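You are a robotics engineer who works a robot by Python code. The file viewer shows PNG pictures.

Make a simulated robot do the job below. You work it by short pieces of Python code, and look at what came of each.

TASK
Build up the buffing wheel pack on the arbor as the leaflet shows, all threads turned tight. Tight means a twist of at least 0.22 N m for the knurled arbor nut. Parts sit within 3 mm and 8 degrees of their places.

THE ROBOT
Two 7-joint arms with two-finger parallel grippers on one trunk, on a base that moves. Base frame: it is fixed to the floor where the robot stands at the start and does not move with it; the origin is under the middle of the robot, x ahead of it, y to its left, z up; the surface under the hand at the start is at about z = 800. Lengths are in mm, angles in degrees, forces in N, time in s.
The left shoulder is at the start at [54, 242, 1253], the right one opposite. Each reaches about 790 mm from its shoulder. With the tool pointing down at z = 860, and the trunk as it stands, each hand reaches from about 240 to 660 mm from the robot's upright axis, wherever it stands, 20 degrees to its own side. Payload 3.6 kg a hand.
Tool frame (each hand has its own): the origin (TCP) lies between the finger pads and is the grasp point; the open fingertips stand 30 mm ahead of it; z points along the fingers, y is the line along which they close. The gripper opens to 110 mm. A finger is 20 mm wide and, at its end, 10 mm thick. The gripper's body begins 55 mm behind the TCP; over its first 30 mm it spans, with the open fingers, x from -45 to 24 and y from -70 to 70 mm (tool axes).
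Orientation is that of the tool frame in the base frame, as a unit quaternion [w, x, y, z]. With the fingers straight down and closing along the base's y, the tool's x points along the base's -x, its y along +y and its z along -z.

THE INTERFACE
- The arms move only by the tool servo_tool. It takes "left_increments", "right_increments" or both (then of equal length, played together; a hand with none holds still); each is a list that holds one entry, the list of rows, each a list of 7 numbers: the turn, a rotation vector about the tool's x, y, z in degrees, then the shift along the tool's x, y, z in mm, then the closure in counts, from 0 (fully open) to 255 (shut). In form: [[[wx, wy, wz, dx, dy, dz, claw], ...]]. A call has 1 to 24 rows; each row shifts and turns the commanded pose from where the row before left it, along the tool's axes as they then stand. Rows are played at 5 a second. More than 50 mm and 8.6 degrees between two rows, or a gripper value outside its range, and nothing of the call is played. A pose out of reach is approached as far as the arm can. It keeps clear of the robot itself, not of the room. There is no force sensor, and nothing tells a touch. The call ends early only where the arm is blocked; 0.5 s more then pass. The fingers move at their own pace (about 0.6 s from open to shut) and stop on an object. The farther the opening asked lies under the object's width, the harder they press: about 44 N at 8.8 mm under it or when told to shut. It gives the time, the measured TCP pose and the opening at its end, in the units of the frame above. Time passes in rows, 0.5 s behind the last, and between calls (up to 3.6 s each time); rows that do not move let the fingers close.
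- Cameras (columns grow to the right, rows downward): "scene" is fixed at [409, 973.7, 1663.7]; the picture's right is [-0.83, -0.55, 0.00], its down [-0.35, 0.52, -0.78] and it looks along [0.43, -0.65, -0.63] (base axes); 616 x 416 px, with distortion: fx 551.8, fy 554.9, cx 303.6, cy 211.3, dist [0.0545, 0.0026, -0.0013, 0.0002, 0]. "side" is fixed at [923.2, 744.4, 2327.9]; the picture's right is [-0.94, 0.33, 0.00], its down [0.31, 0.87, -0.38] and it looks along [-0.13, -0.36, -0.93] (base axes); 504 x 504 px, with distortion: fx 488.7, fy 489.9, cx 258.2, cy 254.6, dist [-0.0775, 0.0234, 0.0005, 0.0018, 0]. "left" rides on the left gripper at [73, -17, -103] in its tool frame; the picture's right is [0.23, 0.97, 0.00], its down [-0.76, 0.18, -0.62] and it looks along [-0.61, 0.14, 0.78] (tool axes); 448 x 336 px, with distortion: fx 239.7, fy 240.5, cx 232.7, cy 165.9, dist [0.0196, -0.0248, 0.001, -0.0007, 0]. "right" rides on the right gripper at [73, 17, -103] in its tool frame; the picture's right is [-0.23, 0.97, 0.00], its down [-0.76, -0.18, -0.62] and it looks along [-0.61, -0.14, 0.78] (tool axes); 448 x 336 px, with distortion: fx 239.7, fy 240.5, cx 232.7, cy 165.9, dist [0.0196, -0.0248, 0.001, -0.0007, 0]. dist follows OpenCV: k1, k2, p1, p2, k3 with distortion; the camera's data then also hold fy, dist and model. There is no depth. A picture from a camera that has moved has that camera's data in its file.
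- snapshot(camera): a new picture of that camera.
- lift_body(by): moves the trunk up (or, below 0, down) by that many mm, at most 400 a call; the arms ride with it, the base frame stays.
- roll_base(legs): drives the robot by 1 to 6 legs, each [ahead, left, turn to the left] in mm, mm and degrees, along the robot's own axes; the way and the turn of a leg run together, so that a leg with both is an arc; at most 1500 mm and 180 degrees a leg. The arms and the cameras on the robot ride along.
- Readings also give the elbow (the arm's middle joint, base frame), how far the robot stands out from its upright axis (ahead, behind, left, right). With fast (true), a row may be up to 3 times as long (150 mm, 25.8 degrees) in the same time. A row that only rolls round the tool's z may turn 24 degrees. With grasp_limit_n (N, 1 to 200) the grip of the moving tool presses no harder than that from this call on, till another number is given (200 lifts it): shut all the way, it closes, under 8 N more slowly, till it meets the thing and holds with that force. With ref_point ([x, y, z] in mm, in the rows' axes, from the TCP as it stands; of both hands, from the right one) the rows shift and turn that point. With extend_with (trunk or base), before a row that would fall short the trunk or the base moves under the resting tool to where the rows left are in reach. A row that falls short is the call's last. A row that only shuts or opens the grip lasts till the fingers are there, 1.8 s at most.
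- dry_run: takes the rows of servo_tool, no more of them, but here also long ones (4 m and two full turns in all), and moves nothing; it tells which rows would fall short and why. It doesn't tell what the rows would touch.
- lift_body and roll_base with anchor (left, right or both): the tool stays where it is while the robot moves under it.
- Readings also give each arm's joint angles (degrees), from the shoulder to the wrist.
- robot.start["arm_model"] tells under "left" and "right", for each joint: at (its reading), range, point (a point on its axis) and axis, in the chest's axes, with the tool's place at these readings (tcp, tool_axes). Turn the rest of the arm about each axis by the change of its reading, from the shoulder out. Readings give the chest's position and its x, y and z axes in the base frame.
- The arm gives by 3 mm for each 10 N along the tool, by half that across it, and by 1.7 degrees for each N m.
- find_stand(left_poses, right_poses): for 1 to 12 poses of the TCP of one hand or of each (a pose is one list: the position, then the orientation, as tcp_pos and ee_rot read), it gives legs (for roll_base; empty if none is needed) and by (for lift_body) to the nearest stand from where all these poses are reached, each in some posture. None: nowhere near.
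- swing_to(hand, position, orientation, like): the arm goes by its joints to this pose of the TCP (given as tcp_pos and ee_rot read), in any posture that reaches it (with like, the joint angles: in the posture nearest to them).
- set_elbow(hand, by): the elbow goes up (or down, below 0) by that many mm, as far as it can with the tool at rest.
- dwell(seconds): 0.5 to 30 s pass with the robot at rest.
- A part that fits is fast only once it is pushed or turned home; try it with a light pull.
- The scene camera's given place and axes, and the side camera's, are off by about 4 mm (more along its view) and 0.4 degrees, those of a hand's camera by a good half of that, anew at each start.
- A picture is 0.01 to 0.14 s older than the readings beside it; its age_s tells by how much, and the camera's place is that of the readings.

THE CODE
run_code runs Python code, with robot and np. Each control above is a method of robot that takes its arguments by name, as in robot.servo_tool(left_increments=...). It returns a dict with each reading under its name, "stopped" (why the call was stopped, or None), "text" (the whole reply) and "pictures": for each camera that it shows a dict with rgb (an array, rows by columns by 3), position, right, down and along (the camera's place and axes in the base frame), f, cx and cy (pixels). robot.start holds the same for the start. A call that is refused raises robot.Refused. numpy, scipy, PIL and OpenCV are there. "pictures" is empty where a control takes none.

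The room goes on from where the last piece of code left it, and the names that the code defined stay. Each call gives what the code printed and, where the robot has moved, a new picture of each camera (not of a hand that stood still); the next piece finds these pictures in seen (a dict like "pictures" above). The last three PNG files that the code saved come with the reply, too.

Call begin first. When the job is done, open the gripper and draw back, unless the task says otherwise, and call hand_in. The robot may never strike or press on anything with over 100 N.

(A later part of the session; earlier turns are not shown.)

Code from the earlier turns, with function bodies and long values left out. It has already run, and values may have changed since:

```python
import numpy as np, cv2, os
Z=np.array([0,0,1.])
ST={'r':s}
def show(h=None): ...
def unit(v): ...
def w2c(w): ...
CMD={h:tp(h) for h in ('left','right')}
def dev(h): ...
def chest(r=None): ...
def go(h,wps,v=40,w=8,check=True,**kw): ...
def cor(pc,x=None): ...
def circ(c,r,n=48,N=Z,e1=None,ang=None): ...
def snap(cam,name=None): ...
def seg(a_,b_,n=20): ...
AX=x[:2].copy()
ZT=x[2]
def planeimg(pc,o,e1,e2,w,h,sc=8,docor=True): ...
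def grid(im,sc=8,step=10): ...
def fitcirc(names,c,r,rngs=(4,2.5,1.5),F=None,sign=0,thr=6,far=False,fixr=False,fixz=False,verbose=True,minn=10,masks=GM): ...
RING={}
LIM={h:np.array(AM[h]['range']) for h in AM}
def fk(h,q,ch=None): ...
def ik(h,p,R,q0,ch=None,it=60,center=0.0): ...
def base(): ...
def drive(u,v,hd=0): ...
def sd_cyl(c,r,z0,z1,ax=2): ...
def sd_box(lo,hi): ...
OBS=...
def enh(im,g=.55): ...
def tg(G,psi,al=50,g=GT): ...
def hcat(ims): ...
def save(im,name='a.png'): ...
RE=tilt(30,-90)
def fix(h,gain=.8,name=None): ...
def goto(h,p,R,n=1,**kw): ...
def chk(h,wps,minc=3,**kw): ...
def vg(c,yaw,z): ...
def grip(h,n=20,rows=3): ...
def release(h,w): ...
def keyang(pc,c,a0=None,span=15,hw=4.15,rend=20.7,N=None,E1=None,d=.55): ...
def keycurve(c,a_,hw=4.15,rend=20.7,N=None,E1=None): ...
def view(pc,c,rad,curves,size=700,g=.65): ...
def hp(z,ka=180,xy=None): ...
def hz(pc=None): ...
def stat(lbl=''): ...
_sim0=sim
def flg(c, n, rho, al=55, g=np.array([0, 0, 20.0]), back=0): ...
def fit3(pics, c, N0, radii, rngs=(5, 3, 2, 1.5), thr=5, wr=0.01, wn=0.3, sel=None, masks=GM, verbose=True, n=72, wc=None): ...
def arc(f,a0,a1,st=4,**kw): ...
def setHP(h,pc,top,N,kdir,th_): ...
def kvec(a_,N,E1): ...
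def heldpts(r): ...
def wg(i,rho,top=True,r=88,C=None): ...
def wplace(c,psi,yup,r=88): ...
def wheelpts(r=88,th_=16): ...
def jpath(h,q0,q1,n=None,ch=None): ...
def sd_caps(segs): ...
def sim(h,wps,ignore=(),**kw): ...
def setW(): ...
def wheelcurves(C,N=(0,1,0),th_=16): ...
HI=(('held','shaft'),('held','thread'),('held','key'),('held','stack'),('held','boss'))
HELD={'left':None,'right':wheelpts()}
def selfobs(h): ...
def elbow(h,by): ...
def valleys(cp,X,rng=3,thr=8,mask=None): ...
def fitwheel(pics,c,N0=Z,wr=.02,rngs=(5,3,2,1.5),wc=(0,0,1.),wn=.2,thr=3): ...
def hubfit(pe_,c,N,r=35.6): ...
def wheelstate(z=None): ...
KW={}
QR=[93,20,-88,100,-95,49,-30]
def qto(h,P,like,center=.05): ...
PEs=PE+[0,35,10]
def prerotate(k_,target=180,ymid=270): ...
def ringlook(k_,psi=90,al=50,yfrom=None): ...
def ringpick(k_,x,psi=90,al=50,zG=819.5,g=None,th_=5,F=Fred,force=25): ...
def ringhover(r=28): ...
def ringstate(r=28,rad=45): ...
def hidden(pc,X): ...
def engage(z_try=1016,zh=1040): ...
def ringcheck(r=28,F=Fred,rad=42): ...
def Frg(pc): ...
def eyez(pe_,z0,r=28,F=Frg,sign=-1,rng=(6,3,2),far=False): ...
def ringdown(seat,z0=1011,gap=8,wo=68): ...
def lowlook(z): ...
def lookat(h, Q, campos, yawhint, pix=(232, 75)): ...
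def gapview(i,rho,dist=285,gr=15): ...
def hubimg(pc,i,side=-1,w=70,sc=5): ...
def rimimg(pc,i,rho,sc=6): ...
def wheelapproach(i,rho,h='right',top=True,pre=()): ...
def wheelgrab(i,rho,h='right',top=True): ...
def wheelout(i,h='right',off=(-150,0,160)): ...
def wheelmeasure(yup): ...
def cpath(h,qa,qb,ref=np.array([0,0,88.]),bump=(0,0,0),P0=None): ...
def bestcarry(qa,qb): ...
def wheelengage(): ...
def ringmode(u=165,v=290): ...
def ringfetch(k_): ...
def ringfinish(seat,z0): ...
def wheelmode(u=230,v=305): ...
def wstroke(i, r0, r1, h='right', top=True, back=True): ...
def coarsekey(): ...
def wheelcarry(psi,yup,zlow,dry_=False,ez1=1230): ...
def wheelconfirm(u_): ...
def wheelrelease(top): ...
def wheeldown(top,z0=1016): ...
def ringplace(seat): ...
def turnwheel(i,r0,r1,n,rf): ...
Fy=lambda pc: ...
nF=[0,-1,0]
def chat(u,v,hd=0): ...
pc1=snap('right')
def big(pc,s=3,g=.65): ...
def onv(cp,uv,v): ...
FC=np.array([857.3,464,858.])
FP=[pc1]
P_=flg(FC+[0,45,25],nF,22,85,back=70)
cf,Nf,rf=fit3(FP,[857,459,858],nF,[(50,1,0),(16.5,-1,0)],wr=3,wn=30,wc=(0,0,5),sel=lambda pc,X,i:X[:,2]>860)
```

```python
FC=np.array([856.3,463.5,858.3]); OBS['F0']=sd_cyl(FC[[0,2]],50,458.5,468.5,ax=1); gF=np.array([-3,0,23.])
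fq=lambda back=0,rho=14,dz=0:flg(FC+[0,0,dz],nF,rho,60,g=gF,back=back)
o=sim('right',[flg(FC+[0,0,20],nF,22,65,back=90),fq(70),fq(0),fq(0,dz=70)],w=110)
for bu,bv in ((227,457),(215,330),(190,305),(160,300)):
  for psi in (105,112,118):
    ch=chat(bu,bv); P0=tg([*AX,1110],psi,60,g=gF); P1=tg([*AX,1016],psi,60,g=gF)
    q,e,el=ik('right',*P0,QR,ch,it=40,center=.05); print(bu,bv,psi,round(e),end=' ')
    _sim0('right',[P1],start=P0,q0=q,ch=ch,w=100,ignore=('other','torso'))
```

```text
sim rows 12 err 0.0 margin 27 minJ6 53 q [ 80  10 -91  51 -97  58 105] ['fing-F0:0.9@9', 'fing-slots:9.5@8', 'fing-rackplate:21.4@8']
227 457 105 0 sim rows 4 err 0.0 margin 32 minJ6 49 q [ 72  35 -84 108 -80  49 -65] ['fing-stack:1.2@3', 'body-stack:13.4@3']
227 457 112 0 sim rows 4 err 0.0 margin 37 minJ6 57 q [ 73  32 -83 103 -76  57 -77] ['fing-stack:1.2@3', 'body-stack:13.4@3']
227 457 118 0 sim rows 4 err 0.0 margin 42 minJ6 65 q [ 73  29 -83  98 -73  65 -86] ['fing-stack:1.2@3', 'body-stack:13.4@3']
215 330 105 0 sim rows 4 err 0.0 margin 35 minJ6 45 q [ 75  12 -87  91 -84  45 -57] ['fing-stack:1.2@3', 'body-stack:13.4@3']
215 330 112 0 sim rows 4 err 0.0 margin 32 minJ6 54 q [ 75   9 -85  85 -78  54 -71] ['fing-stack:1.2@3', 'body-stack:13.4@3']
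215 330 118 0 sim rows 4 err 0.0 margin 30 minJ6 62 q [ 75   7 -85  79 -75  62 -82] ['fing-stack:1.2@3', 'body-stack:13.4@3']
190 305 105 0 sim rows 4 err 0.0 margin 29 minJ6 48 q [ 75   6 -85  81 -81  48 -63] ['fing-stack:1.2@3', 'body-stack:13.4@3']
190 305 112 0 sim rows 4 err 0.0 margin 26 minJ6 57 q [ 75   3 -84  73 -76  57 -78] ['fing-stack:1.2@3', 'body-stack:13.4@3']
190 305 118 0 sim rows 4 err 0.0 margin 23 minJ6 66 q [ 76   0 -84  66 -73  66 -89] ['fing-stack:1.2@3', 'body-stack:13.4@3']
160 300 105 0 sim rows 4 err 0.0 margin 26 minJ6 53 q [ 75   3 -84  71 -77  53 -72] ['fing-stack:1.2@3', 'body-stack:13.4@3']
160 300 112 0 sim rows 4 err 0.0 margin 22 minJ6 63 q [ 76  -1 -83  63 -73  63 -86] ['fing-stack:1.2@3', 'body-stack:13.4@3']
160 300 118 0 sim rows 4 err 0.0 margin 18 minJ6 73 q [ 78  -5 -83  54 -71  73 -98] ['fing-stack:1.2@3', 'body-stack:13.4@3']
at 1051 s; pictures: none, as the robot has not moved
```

```python
wps=[flg(FC+[0,0,20],nF,20,65,back=90),fq(75)]; chk('right',wps,minc=6); go('right',wps); goto('right',*fq(75)); pc=snap('right')
c2,N2,_=fit3([pc],FC+[0,-5,0],nF,[(50,1,0),(16.5,-1,0)],wr=3,wn=30,wc=(0,2,0),sel=lambda pc,X,i:X[:,2]>858)
go('right',[fq(35),fq(35)],v=12); fix('right',.5); go('right',[fq(0),fq(0)],v=8); print(dev('right')); pcg=snap('right')
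w=grip('right',40); show('right')
```

```text
sim rows 6 err 0.0 margin 28 minJ6 55 q [ 79  19 -91  62 -99  56 108] []
c [855.81, 458.45, 858.91] N [-0.0, -1.0, -0.0] r [50.1, 16.49] [4, 12] med 0.18
(array([-1.4,  1. , -0.1]), [0.02, -0.02, -0.23])
grip width 98.6 dev (array([-0.7, -0.8,  0.1]), [-0.02, 0.13, -0.19])
right T [851.2 448.6 876.3] x [0.117, -0.867, -0.485] z [0.209, 0.499, -0.841] w 98.6 J [73.2, 4.2, -89.9, 37.1, -92.8, 53.1, 94.6] elb [ 575.2  220.7 1134.8]
base [226.9 457.1] -19.1 chest [ 263.2  456.1 1253.7] t 1057.3 stopped None
at 1057 s; pictures: scene, right, side
```

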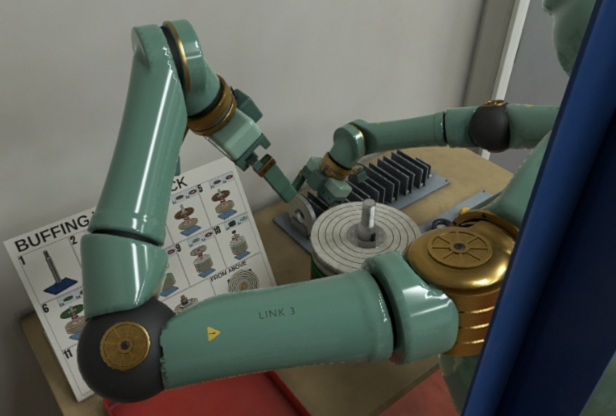

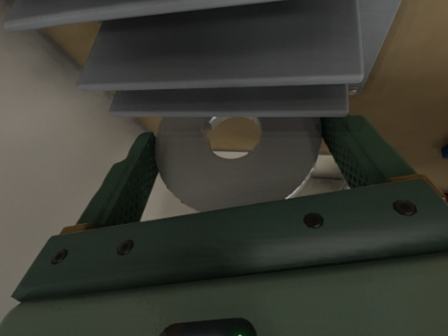

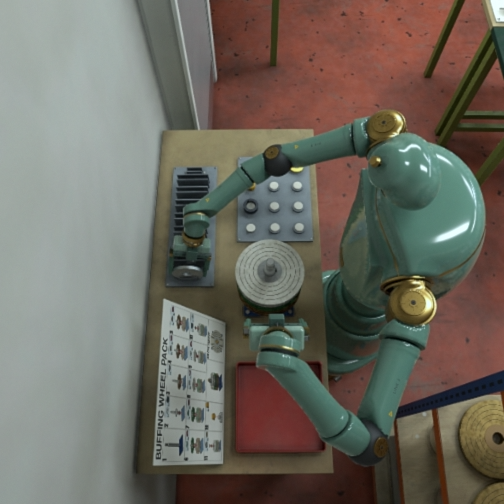

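```python
OBS.pop('F0'); go('right',[fq(dz=45)],v=6); print(ST['r']['right_width'],dev('right')); go('right',[fq(dz=130)]*2,v=20); pc=snap('right'); print(ST['r']['right_width'])
pt,Rt=pc['tf']; n_t=np.array([np.sin(np.radians(60)),0,-np.cos(np.radians(60))]); c0_=pt+Rt@(gF+5*n_t); N0=Rt@n_t
cf,Nf,rf=fit3([pc],c0_,N0,[(50,1,0),(16.5,-1,0)],wr=3,wn=.3,sel=lambda pc,X,i:np.abs((X-X.mean(0))@Rt[:,1])<44)
print(np.round(Rt.T@(cf-c0_),1),np.degrees(np.cross(N0,Nf)@Rt))
E1=Rt[:,1]; ka=keyang(pc,cf,N=Nf,E1=E1); print(ka); ka=keyang(pc,cf,ka[0],N=Nf,E1=E1); print(ka)
save(hcat([view(pc,cf,60,[circ(cf,50,72,Nf),circ(cf,16.5,48,Nf)],700),view(pc,cf,28,[circ(cf,16.5,48,Nf),keycurve(cf,ka[0],N=Nf,E1=E1)],700,g=.55)]))
```

```text
98.6 (array([ 1. ,  0.1, -0.5]), [-0.14, -0.05, -0.26])
98.6
c [857.54, 457.12, 989.0] N [0.013, -1.0, 0.021] r [49.96, 16.79] [20, 31] med 0.18
[-0.5 -0.6  0.8] [-0.6  0.9 -1. ]
(157.0, 63.8384183756927, (156.0, 158.0))
(156.99999999999994, 48.922946971552996, (156.19999999999996, 157.59999999999994))
at 1061 s; pictures: scene, right, side, a.png
```

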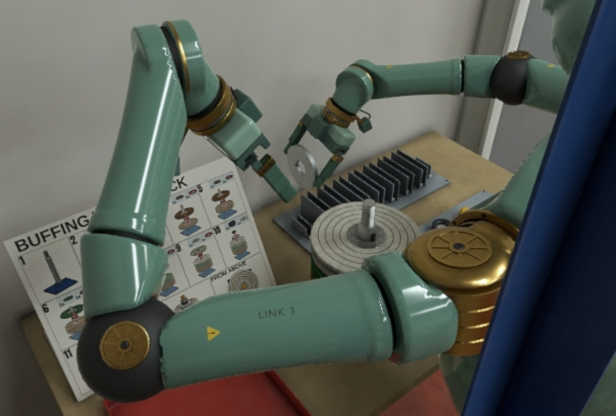

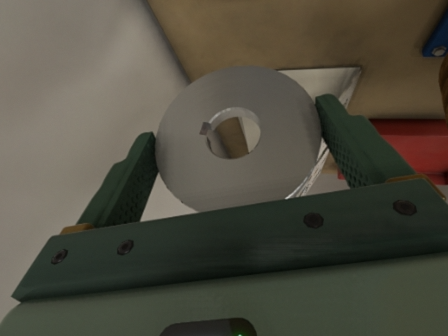

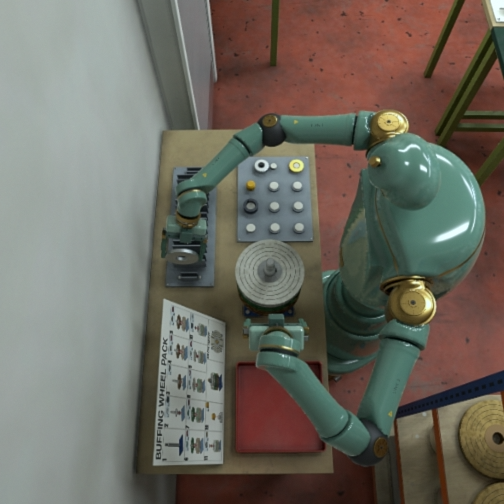

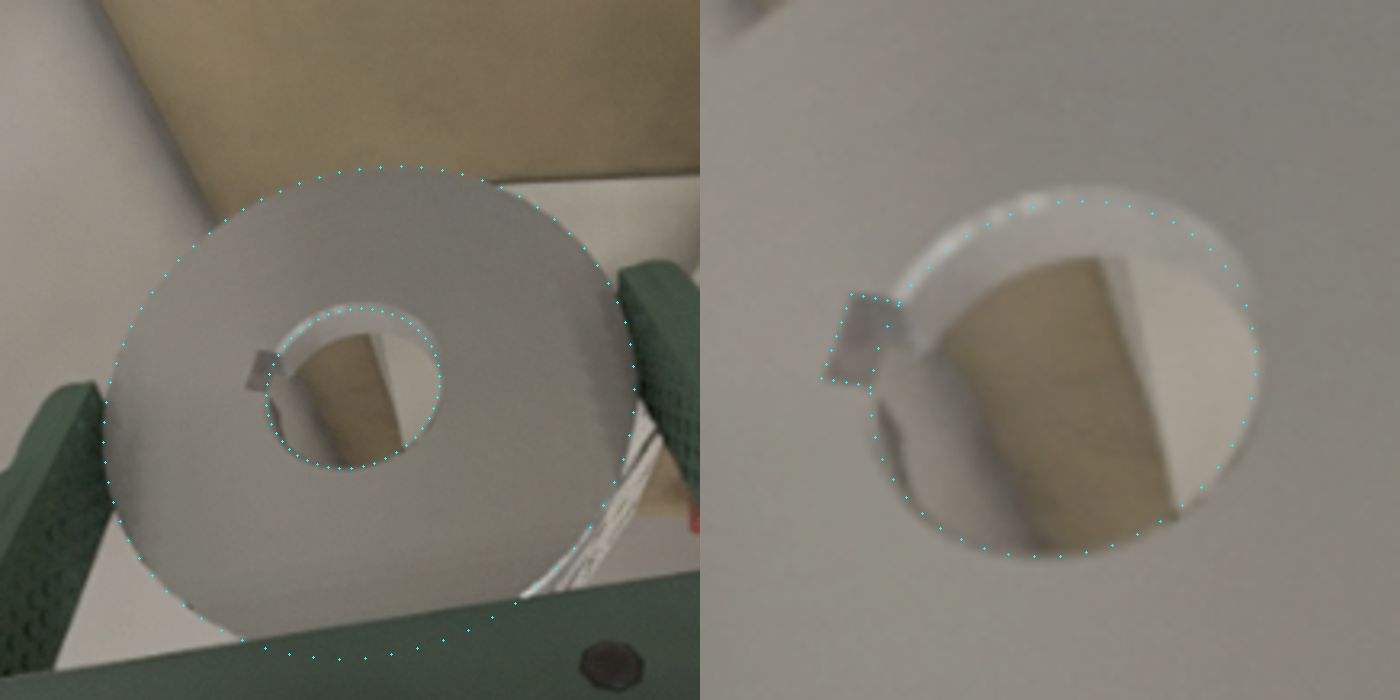

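```python
Nm=unit(Nf+N0); setHP('right',pc,cf,Nm,kvec(ka[0],Nf,E1),10); HELD['right']=heldpts(50)
P1=hp(1120,xy=[680,370]); print(P1[1][:,2]); q1=qto('right',P1,QR); p,R=CMD['right']
w0=[(p+[-50,-50,70],R)]; o=chk('right',w0,held=heldpts(50),minc=15); go('right',w0,v=25)
wps=cpath('right',ST['r']['right_joint angles'],q1,ref=gF); chk('right',wps,held=heldpts(50),minc=15,lim=50); go('right',wps,w=6,v=25); show('right')
drive(205,315); show('right'); show('left')
chk('left',[(PEs+[0,25,40],RE),(PEs,RE)]); go('left',[(PEs+[0,25,40],RE),(PEs,RE)])
wps=[hp(1110,xy=[AX[0]+20,400]),hp(1110),hp(1092)]; chk('right',wps,held=heldpts(50)); go('right',wps,v=25); goto('right',*hp(1090))
pc=snap('right'); pe_=snap('left'); top=hz(pc)+[0,0,10]
c3,N3,r3=fit3([pc,pe_],top,Z,[(50,1,0),(16.7,-1,0)],wr=3,wn=.3,sel=lambda p_,X,i:(np.abs((X-X.mean(0))@pc['tf'][1][:,1])<44)&~hidden(p_,X))
print('model',np.round(top,1),'tilt',np.degrees(N3[:2])); ka=keyang(pc,c3,180,N=N3); print(ka)
save(hcat([view(pc,c3,60,[circ(c3,50,72,N3),circ(c3,16.5,48,N3),keycurve(c3,ka[0],N=N3),circ([*AX,ZT],9.5)],800),view(pe_,c3,60,[circ(c3,50,72,N3),circ(c3-10*N3,50,72,N3),circ(c3,16.5,48,N3)],800)]))
```

```text
[-0.3  0.8 -0.5]
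sim rows 4 err 0.0 margin 41 minJ6 62 q [  95   29  -92   84 -100   66  120] []
sim rows 30 err 0.0 margin 53 minJ6 66 q [ 81  43 -72  89 -72  92 -99] []
right T [ 689.1  352.7 1141.1] x [-0.188, 0.467, 0.864] z [-0.343, 0.793, -0.504] w 98.7 J [82.2, 42.8, -73.2, 88.8, -70.6, 91.0, -98.9] elb [ 527.8   23.2 1203. ]
base [226.9 457.1] -19.1 chest [ 264.1  456.1 1254.2] t 1071.9 stopped None
base [203.6 317.9  -0.3] None
right T [ 666.2  211.  1141.3] x [-0.186, 0.472, 0.862] z [-0.336, 0.793, -0.508] w 98.7 J [82.3, 42.8, -73.2, 88.7, -70.6, 91.0, -98.9] elb [ 502.6 -120.7 1206.5]
base [203.6 317.9] -19.6 chest [ 240.9  315.6 1253.7] t 1074.0 stopped None
left T [ 571.6  596.1 1252.5] x [0.003, 0.866, -0.5] z [-0.0, -0.5, -0.866] w 110.1 J [87.8, 70.5, -47.6, 114.2, -99.2, 123.7, 101.1] elb [ 387.3  844.8 1254.7]
base [203.6 317.9] -19.6 chest [ 240.9  315.6 1253.7] t 1074.0 stopped None
sim rows 7 err 0.0 margin 31 minJ6 103 q [ 74  81 -57 113 -96 103  91] []
sim rows 14 err 0.0 margin 28 minJ6 62 q [ 81   5 -79  81 -80  62 -67] ['held-thread:16.3@13']
c [596.45, 511.91, 1101.25] N [-0.01, -0.003, 1.0] r [49.62, 16.88] [32, 32, 18, 35] med 0.18
model [ 596.   512.6 1099.8] tilt [-0.6 -0.2]
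(179.99999999999994, 113.07538704605638, (179.59999999999994, 180.59999999999994))
at 1081 s; pictures: scene, right, left, side, a.png
```

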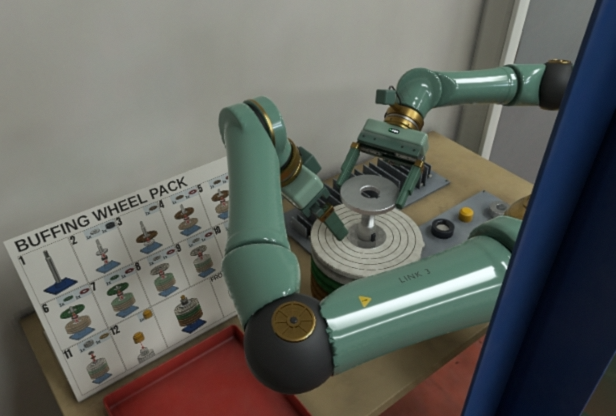

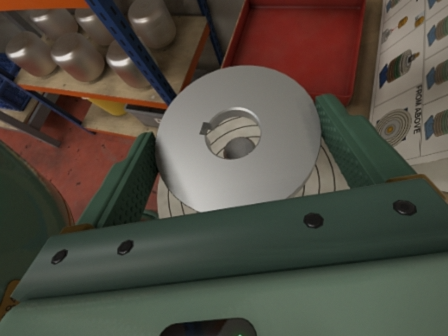

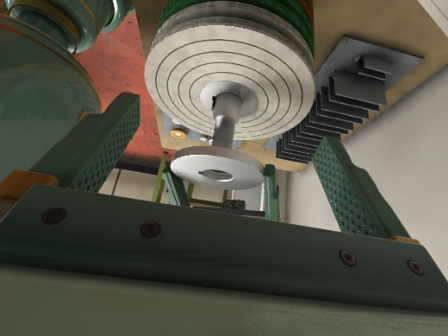

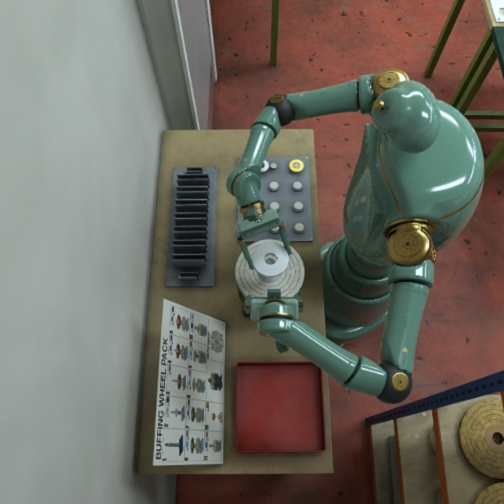

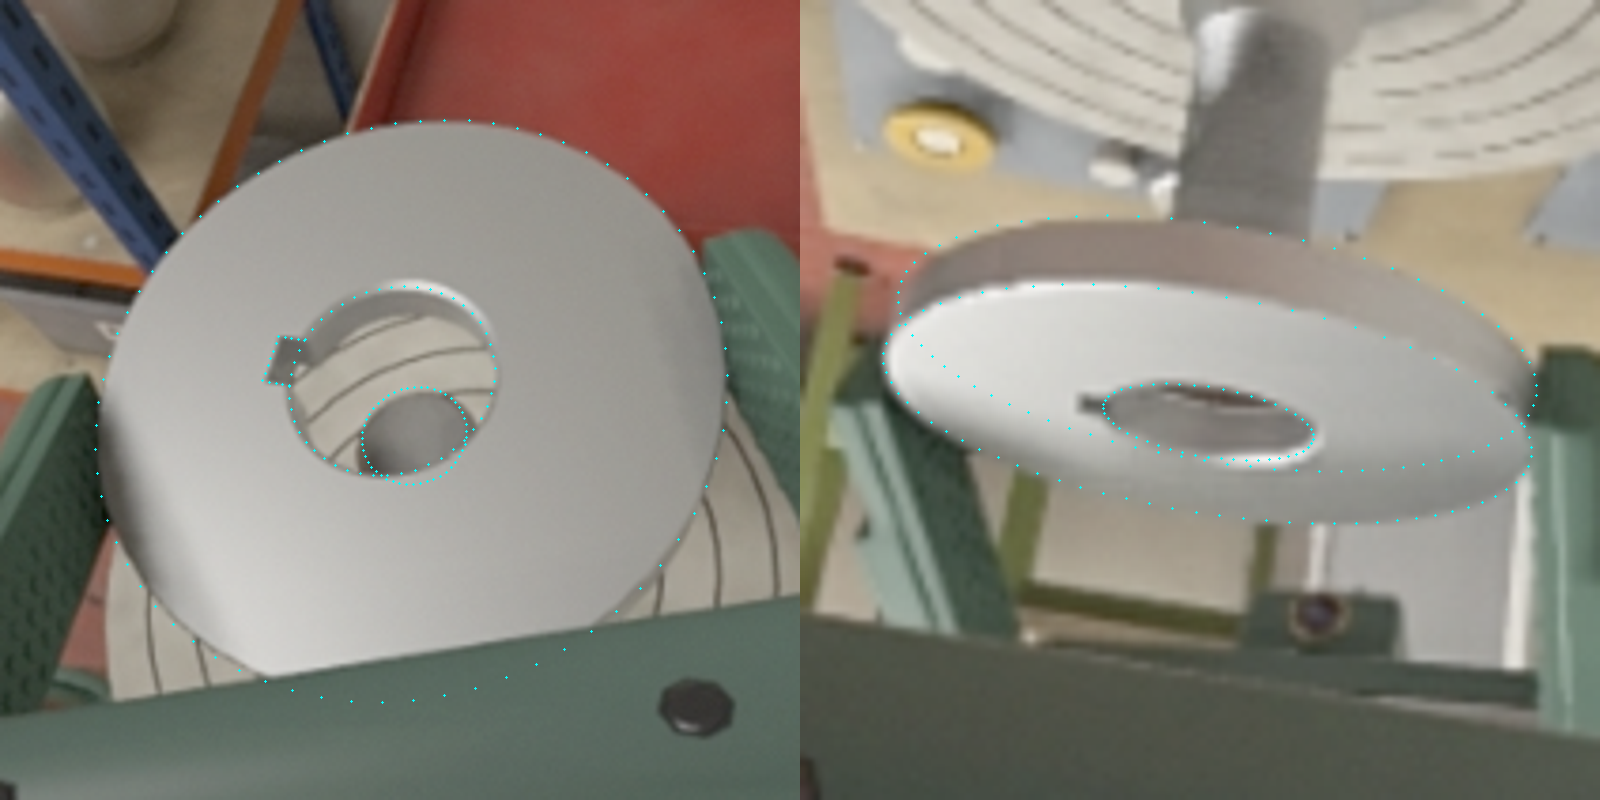

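```python
def flz():
    pc=snap('right'); pe_=snap('left'); top=hz(pc)+[0,0,10]
    c3,N3,r3=fit3([pe_],top,Z,[(49.7,1,0),(49.7,-1,-10)],wr=30,wn=3,wc=(3,3,0),rngs=(4,2.5,1.5),sel=lambda p_,X,i:(np.abs((X-X.mean(0))@pc['tf'][1][:,1])<44)&~hidden(p_,X),verbose=False)
    print('eye underside',round(c3[2]-10,1),'model',round(top[2]-10,1),'tilt',np.round(np.degrees(N3[:2]),1)); return c3[2]-10,pc,pe_,c3,N3
o=sim('right',[hp(1012)],held=heldpts(50),ignore=HI)
go('right',[hp(1052)]*2,v=12); fix('right',.6); go('right',[hp(1040)]*3,v=12); fix('right',.5); go('right',[hp(1040)]*2); stat('1040'); flz(); fix('right',.3)
go('right',[hp(1023)]*2,v=4); stat('1023'); flz()
go('right',[hp(1016)]*2,v=2); stat('1016'); z_,pc,pe_,c3,N3=flz()
save(hcat([view(pc,c3,60,[circ(c3,50,72,N3),keycurve(c3,180,N=N3)],800),view(pe_,c3,70,[circ(c3,50,72,N3),circ(c3-10*N3,50,72,N3)],800)]))
```

```text
sim rows 4 err 0.0 margin 27 minJ6 60 q [ 73   4 -82  77 -81  60 -75] ['fing-stack:2.4@3', 'body-stack:15.7@3']
1040 cmd [ 596.4  511.9 1040. ] meas-cmd [ 0.1 -0.7  0.5] rot [0.12, -0.2, 0.27] w 98.6
eye underside 1041.8 model 1040.5 tilt [-0.1  0.2]
1023 cmd [ 596.4  511.9 1023. ] meas-cmd [-0.3 -0.4 -0.1] rot [0.03, -0.08, 0.18] w 98.6
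eye underside 1025.1 model 1022.9 tilt [0.  0.2]
1016 cmd [ 596.4  511.9 1016. ] meas-cmd [-0.3  0.5  0.6] rot [0.1, -0.14, 0.19] w 98.6
eye underside 1019.5 model 1016.6 tilt [0.  0.1]
at 1086 s; pictures: scene, right, side, a.png
```

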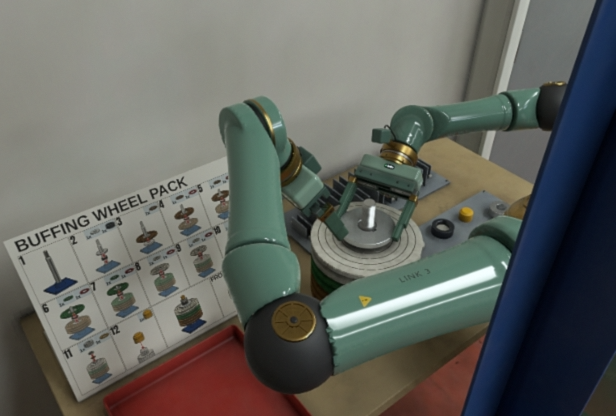

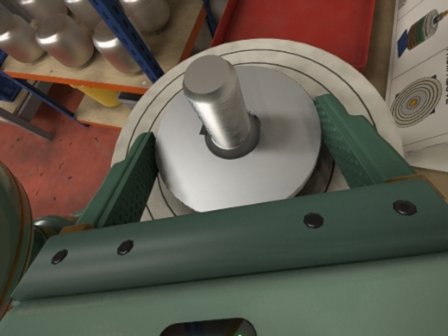

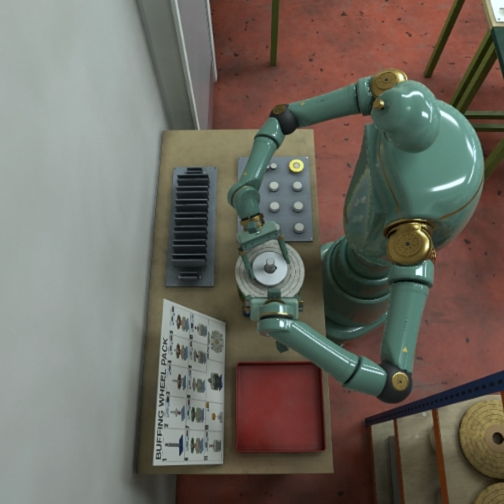

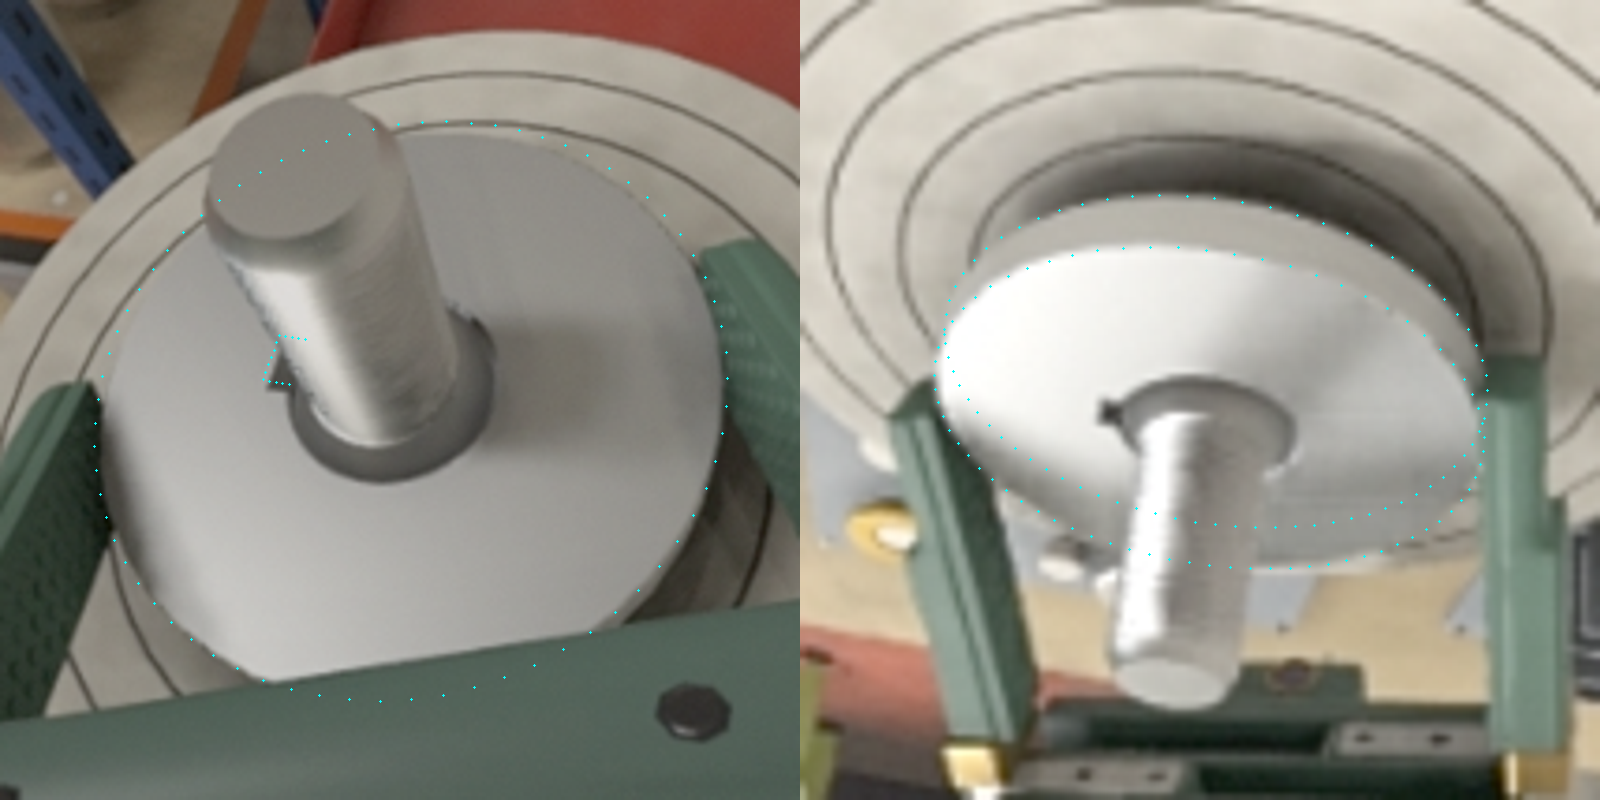

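```python
go('right',[hp(1013.5)]*2,v=1); stat(); z2,pc,pe_,c3,N3=flz()
if z_-z2>1.4:
    go('right',[hp(1011.5)]*2,v=1); stat(); z3,pc,pe_,c3,N3=flz()
save(hcat([view(pc,c3,60,[circ(c3,50,72,N3),keycurve(c3,180,N=N3)],800),view(pe_,c3,70,[circ(c3,50,72,N3),circ(c3-10*N3,50,72,N3)],800)]))
```

```text
cmd [ 596.4  511.9 1013.5] meas-cmd [-0.8 -1.1 -0.1] rot [0.14, -0.15, 0.18] w 98.6
eye underside 1015.7 model 1013.4 tilt [-0.   0.5]
 cmd [ 596.4  511.9 1011.5] meas-cmd [ 0.5 -0.9  0.8] rot [0.12, -0.19, 0.24] w 98.6
eye underside 1013.5 model 1012.3 tilt [-0.1  0.1]
at 1088 s; pictures: scene, right, side, a.png
```

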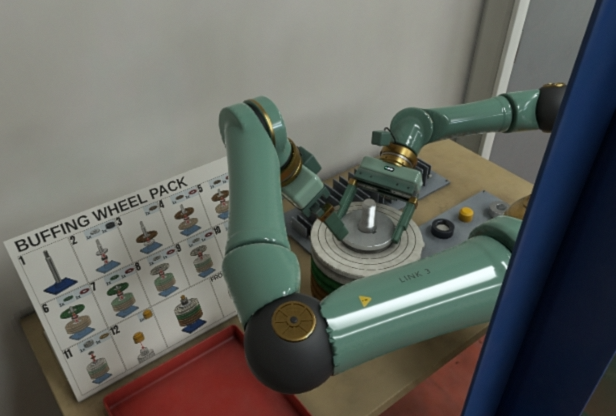

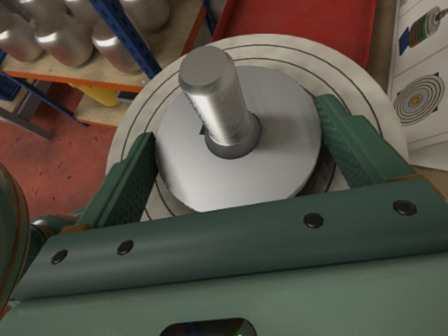

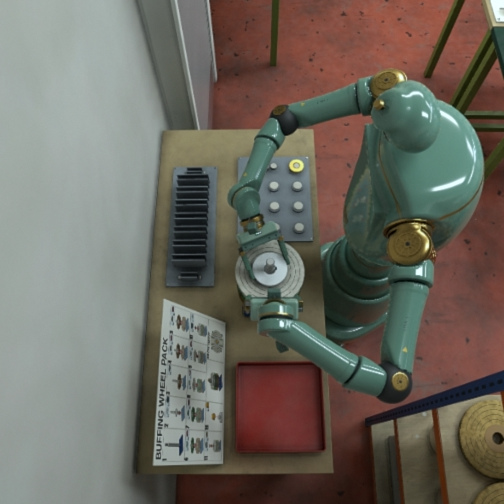

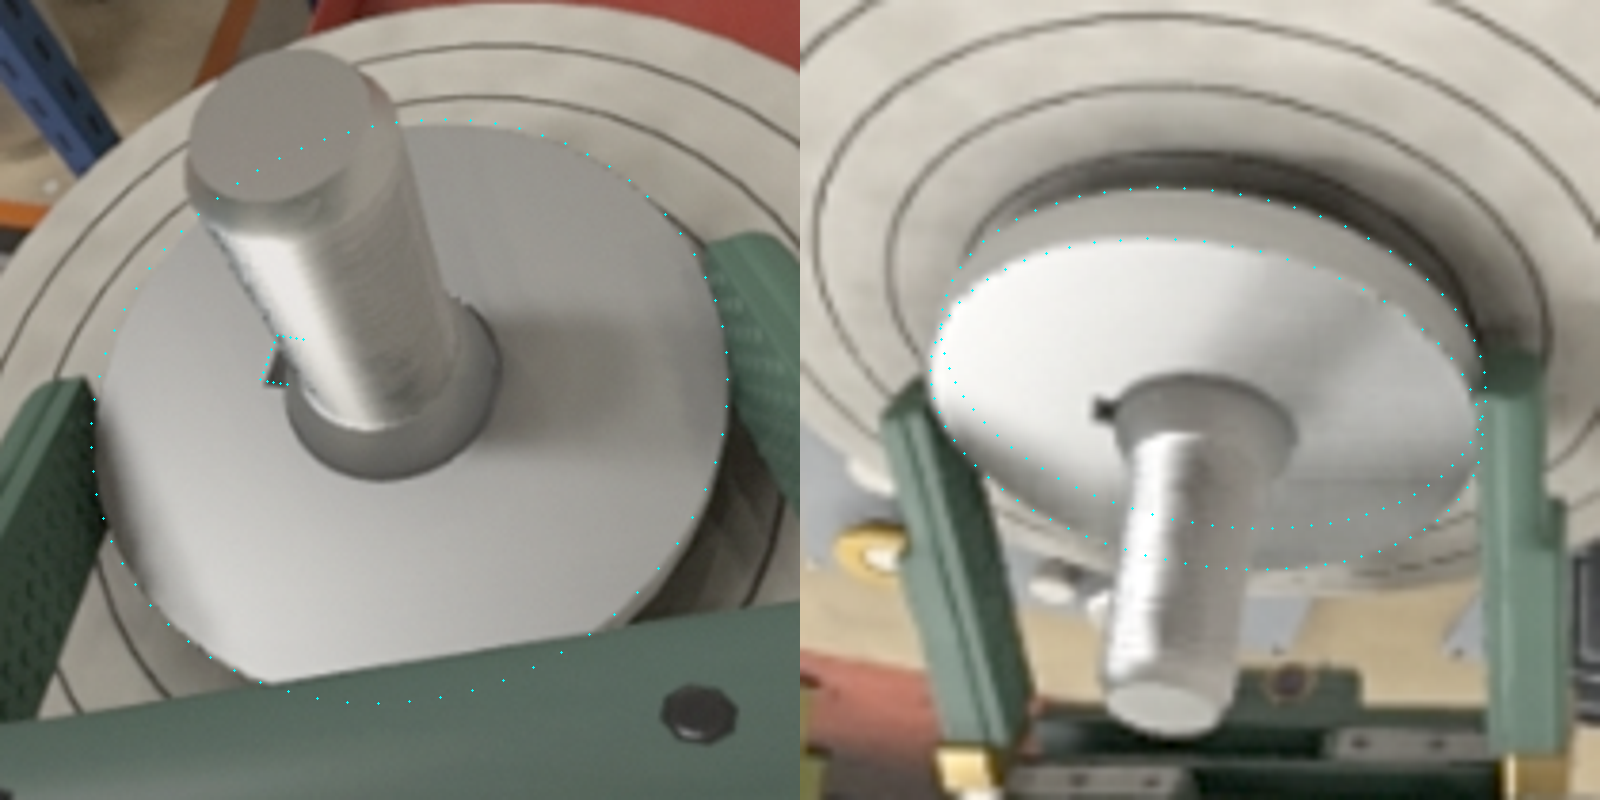

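```python
release('right',110); HELD['right']=None; OBS['flange']=sd_cyl(AX,50,1005,1015.3)
p,R=CMD['right']; wps=[(p+[0,0,5],R),(p+[0,0,5]-R[:,2]*60,R)]; chk('right',wps,minc=1); go('right',wps,v=12); go('right',[wps[-1]]); pc=snap('right')
pe_=lowlook(1015)
c3,N3,r3=fit3([pe_],[*AX,1015],Z,[(49.7,1,0),(49.7,-1,-10)],wr=30,wn=.3,wc=(3,3,0),rngs=(4,2.5,1.5),sel=lambda p_,X,i:~hidden(p_,X))
cw,Nw,rw=fitwheel([pe_],[*AX,1004.4],wr=.5,wc=(5,5,0),rngs=(3,2,1.5))
save(hcat([view(pc,c3,70,[circ(c3,50,72,N3),keycurve(c3,180,N=N3)],800),view(pe_,c3,70,[circ(c3,50,72,N3),circ(c3-10*N3,50,72,N3)],800)]))
```

```text
open 110.2
sim rows 4 err 0.0 margin 27 minJ6 60 q [ 76  11 -79  82 -79  65 -77] ['fing-flange:4.6@0', 'fing-stack:6.9@0', 'body-stack:20.2@0']
sim rows 2 err 0.0 margin 34 minJ6 106 q [ 70  82 -54 110 -96 106  85] []
c [598.01, 511.93, 1014.42] N [0.026, 0.031, 0.999] r [49.7, 49.7] [34, 30] med 0.43
c [596.89, 511.88, 1004.61] tilt deg [0.18, -0.03] r [38.84, 48.08, 60.74, 73.66, 86.6] [43, 49, 82, 81, 85] med 0.1
at 1091 s; pictures: scene, right, left, side, a.png
```

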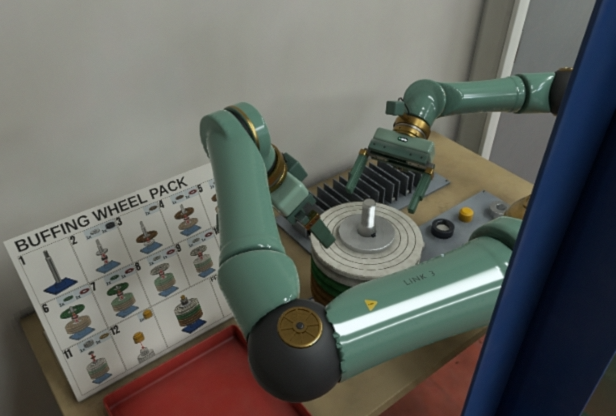

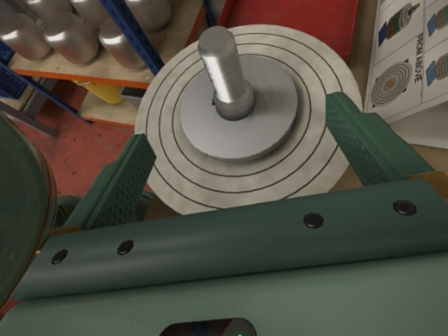

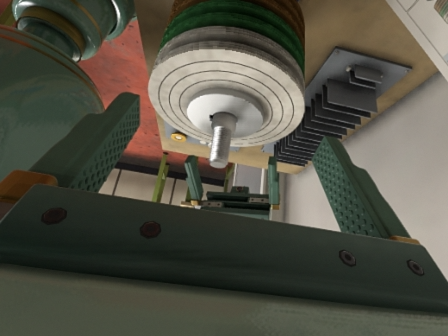

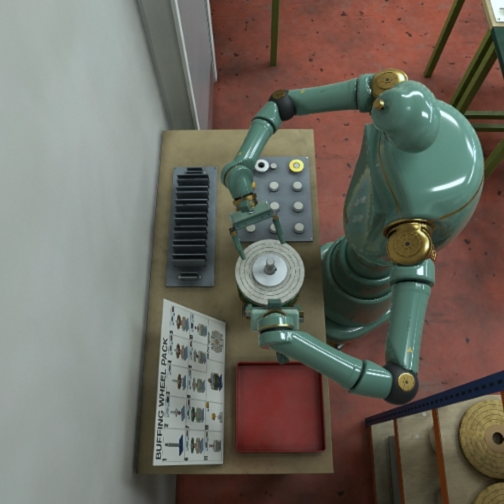

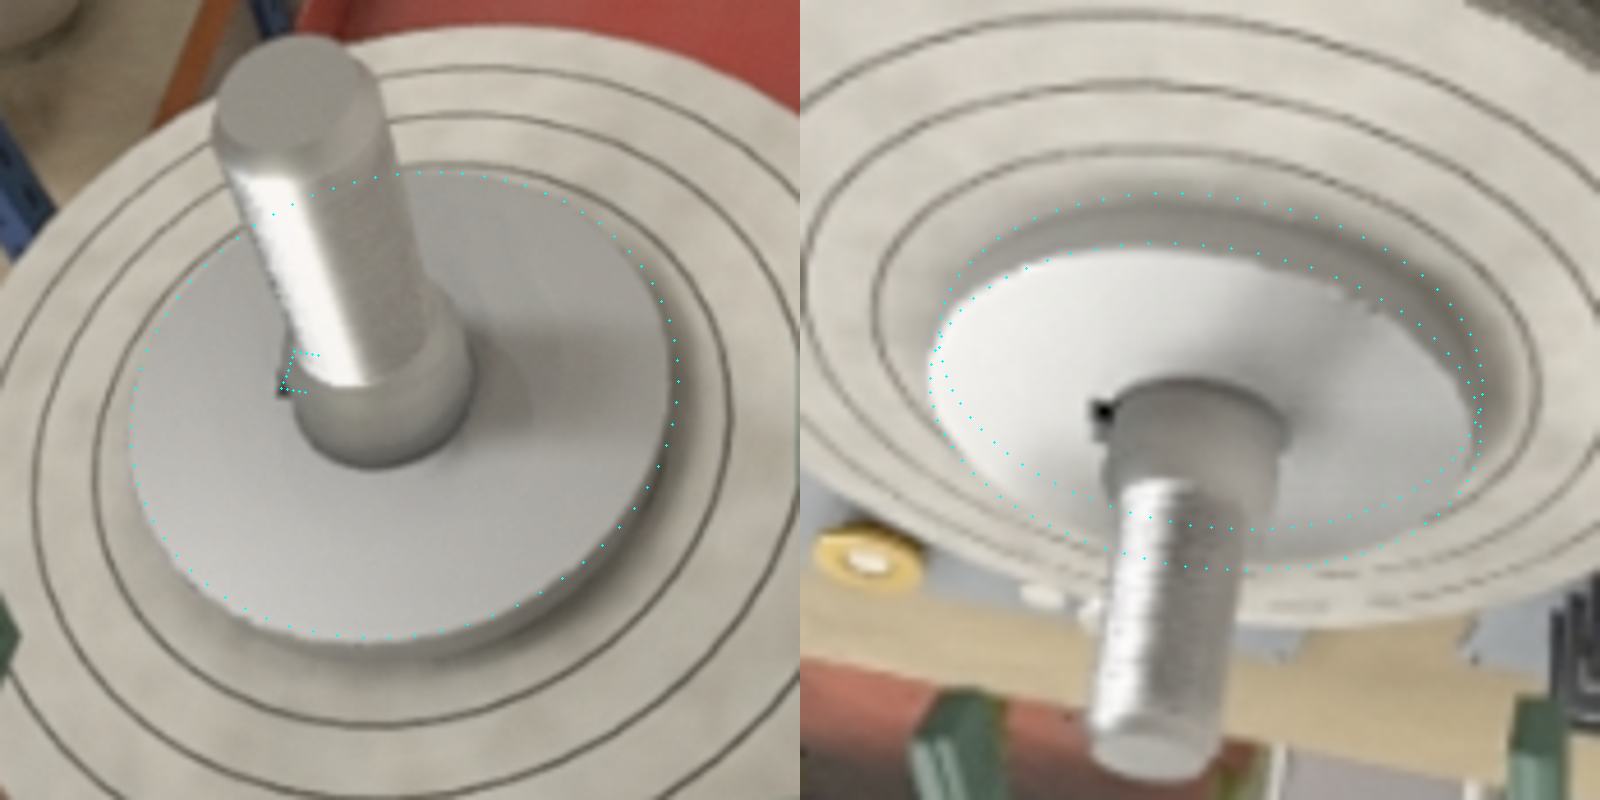

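```python
go('left',[(PEs+[0,25,0],RE)])
for k_ in ('r5','r6'): OBS.pop(k_,None)
c=RING['b2']; p,R=CMD['right']
for y0 in (230,240,250,270):
    wps=[(p+[0,-120,50],R),vg(c,y0,1020)+(w2c(68),),vg(c,y0,843)]; print(y0,end=' '); o=sim('right',wps,ignore=('b2',))
    sim('right',[vg(c,y0,1050),vg([640,350],y0-60,1140),vg(AX,y0-121,1140),vg(AX,y0-121,1049.5)],start=o['end'],q0=o['q'],w=52,ignore=('b2',),lim=40)
```

```text
230 sim rows 25 err 0.0 margin 36 minJ6 66 q [  81   24 -111   89 -125   75    0] ['fing-plate:5.0@24', 'fing-table:9.0@24']
sim rows 29 err 19.8 margin 0 minJ6 77 q [  98  -23  -97   58 -115  102  122] ['fing-flange:4.2@28', 'fing-key:6.7@28', 'fing-shaft:10.0@28', 'fing-stack:14.3@28', 'fing-thread:14.5@26', 'body-thread:20.7@28', 'fing-plate:28.0@0', 'fing-table:32.0@0']
240 sim rows 24 err 0.0 margin 36 minJ6 66 q [  81   24 -111   89 -125   75  -10] ['fing-plate:5.0@23', 'fing-table:9.0@23']
sim rows 29 err 19.9 margin 0 minJ6 77 q [  99  -23  -97   58 -115  102  112] ['fing-flange:4.2@28', 'fing-key:7.1@28', 'fing-shaft:10.0@28', 'fing-stack:14.3@28', 'fing-thread:14.5@26', 'body-thread:20.7@28', 'fing-plate:28.0@0', 'fing-table:32.0@0']
250 sim rows 24 err 0.0 margin 36 minJ6 66 q [  81   24 -111   89 -125   75  -20] ['fing-plate:5.0@23', 'fing-table:9.0@23']
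sim rows 29 err 19.9 margin 0 minJ6 77 q [  99  -23  -97   58 -115  102  102] ['fing-flange:4.2@28', 'fing-key:8.4@28', 'fing-shaft:10.0@28', 'fing-stack:14.3@28', 'fing-thread:14.5@26', 'body-thread:20.7@28', 'fing-plate:28.0@0', 'fing-table:32.0@0']
270 sim rows 22 err 0.0 margin 35 minJ6 66 q [  81   24 -112   89 -125   74  -40] ['fing-plate:5.0@21', 'fing-table:9.0@21']
sim rows 29 err 20.0 margin 0 minJ6 77 q [  99  -23  -97   58 -114  102   82] ['fing-flange:4.2@28', 'fing-shaft:10.0@28', 'fing-key:13.4@28', 'fing-stack:14.3@28', 'fing-thread:14.5@26', 'body-thread:20.7@28', 'fing-plate:28.0@0', 'fing-table:32.0@0']
at 1092 s; pictures: scene, side
```

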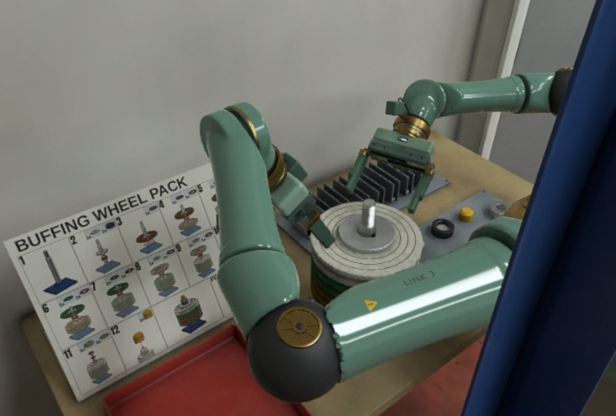

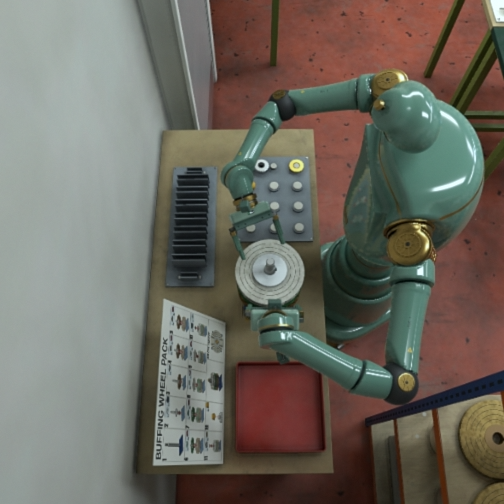

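```python
c0,C=chest(); b0=base(); print(LIM['right'])
def chat(u,v,dz=0): return (c0+[u-b0[0],v-b0[1],dz],C)
for bu,bv,dz in ((200,380,0),(200,430,0),(200,470,0),(220,430,0),(200,380,120),(200,430,120),(220,430,120),(220,470,120)):
    ch=chat(bu,bv,dz); out=[]
    for P in (vg(AX,230,1140),vg(AX,230,1075),vg(RING['b2'],270,843),vg(RING['w'],270,843)):
        q,e,el=ik('right',*P,[90,10,-100,80,-120,90,0],ch,it=40,center=.05); q,e,el=ik('right',*P,q,ch); out.append(f'e{e:.0f} {np.round(q).astype(int).tolist()}')
    q,e,el=ik('left',PEs+[0,25,0],RE,ST['r']['left_joint angles'],ch,it=40,center=.05); _,_,P,A=fk('left',q,ch)
    print(bu,bv,dz,*out,'| L',np.round(q).astype(int).tolist(),np.round(el),round(OBS['post'](np.vstack([seg(P[1],P[3],8),seg(P[3],P[5],8)])).min()-70))
```

```text
[[ -66.  170.]
 [ -23.  147.]
 [-147.  147.]
 [   2.  144.]
 [-164.  164.]
 [-164.  164.]
 [-172.  172.]]
200 380 0 e0 [112, -12, -95, 75, -105, 105, 2] e0 [104, -12, -98, 77, -110, 100, 6] e0 [81, 33, -111, 92, -124, 73, -46] e0 [73, 74, -113, 124, -143, 68, -48] | L [73, 76, -56, 116, -98, 102, 99] [ 356.  916. 1230.] 108
200 430 0 e0 [112, -2, -95, 86, -105, 104, 4] e0 [105, -2, -98, 88, -110, 98, 9] e0 [81, 40, -111, 93, -124, 72, -51] e0 [72, 80, -111, 119, -137, 64, -58] | L [75, 69, -57, 120, -100, 100, 110] [ 387.  953. 1221.] 107
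200 470 0 e0 [113, 5, -95, 94, -105, 104, 5] e0 [105, 5, -98, 96, -111, 98, 10] e0 [80, 45, -110, 93, -123, 71, -57] e0 [72, 84, -111, 115, -131, 61, -67] | L [76, 63, -58, 122, -103, 98, 118] [ 416.  977. 1214.] 99
220 430 0 e0 [113, -2, -94, 91, -105, 104, 9] e0 [105, -2, -98, 93, -111, 98, 13] e0 [81, 42, -112, 98, -127, 72, -48] e0 [70, 83, -112, 122, -140, 63, -56] | L [73, 72, -55, 124, -99, 98, 112] [ 392.  959. 1223.] 119
200 380 120 e0 [98, -12, -101, 76, -114, 95, 9] e0 [90, -13, -104, 73, -118, 91, 10] e0 [66, 24, -111, 69, -124, 60, -50] e0 [57, 60, -113, 102, -145, 52, -39] | L [58, 76, -62, 115, -99, 82, 98] [ 347.  915. 1322.] 103
200 430 120 e0 [99, -3, -101, 88, -114, 94, 11] e0 [91, -4, -105, 85, -119, 89, 13] e0 [66, 30, -110, 70, -122, 58, -55] e0 [57, 65, -112, 98, -138, 46, -48] | L [60, 70, -63, 119, -105, 81, 109] [ 373.  953. 1307.] 101
220 430 120 e0 [99, -3, -101, 92, -115, 94, 16] e0 [91, -4, -105, 89, -120, 89, 17] e0 [66, 32, -111, 76, -126, 58, -50] e0 [55, 67, -112, 101, -142, 46, -45] | L [58, 73, -63, 123, -104, 79, 111] [ 379.  959. 1312.] 113
220 470 120 e0 [99, 5, -102, 100, -116, 93, 16] e0 [92, 4, -106, 97, -121, 88, 18] e0 [65, 37, -110, 76, -124, 57, -55] e0 [55, 70, -112, 97, -134, 41, -53] | L [60, 67, -64, 125, -110, 80, 119] [ 405.  985. 1297.] 109
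at 1092 s; pictures: none, as the robot has not moved
```

```python
p,R=CMD['right']; wps=[(p+[0,-120,50],R),vg([640,120],260,1030)+(w2c(68),)]; chk('right',wps,minc=8); go('right',wps)
go('left',[(PEs+[0,25,60],RE)])
drive(205,440); show('right'); show('left')
c=RING['b2']; wps=[vg(c,250,940),vg(c,250,885)]; chk('right',wps); go('right',wps); goto('right',*wps[-1]); pc=snap('right')
x=fitcirc([pc],c[:3],c[3],far=1,fixr=True,fixz=True,masks=None,thr=4); ka=keyang(pc,x,KW['b2']); print(np.round(x[:2]-c[:2],1),ka)
save(view(pc,x[:3],40,[circ(x[:3],26),circ(x[:3],16.6),keycurve(x,ka[0])],800,g=.45))
```

```text
sim rows 16 err 0.0 margin 32 minJ6 66 q [ 102   45 -105  112 -118   95  -42] []
base [205.5 440.7   0.1] None
right T [ 641.   246.3 1029.8] x [0.167, 0.986, 0.0] z [0.0, 0.0, -1.0] w 67.8 J [103.1, 45.2, -105.2, 112.7, -117.2, 94.5, -41.9] elb [ 503.8   -0.4 1273.9]
base [205.5 440.7] -19.2 chest [ 242.2  440.4 1251.7] t 1097.6 stopped None
left T [ 590.5  794.5 1196.3] x [-0.0, 0.866, -0.5] z [0.004, -0.5, -0.866] w 110.1 J [78.2, 79.2, -49.5, 107.2, -100.6, 120.6, 83.5] elb [ 343.7  987.8 1245.1]
base [205.5 440.7] -19.2 chest [ 242.2  440.4 1251.7] t 1097.6 stopped None
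sim rows 8 err 0.0 margin 33 minJ6 79 q [  84   46 -108  100 -125   79  -34] []
[654.04, 201.97, 828.3, 26.0] 1 27 0.36
[-1.5 -0.7] (-56.80000000000006, 82.80973609329557, (-57.40000000000006, -56.40000000000006))
at 1100 s; pictures: scene, right, left, side, a.png
```

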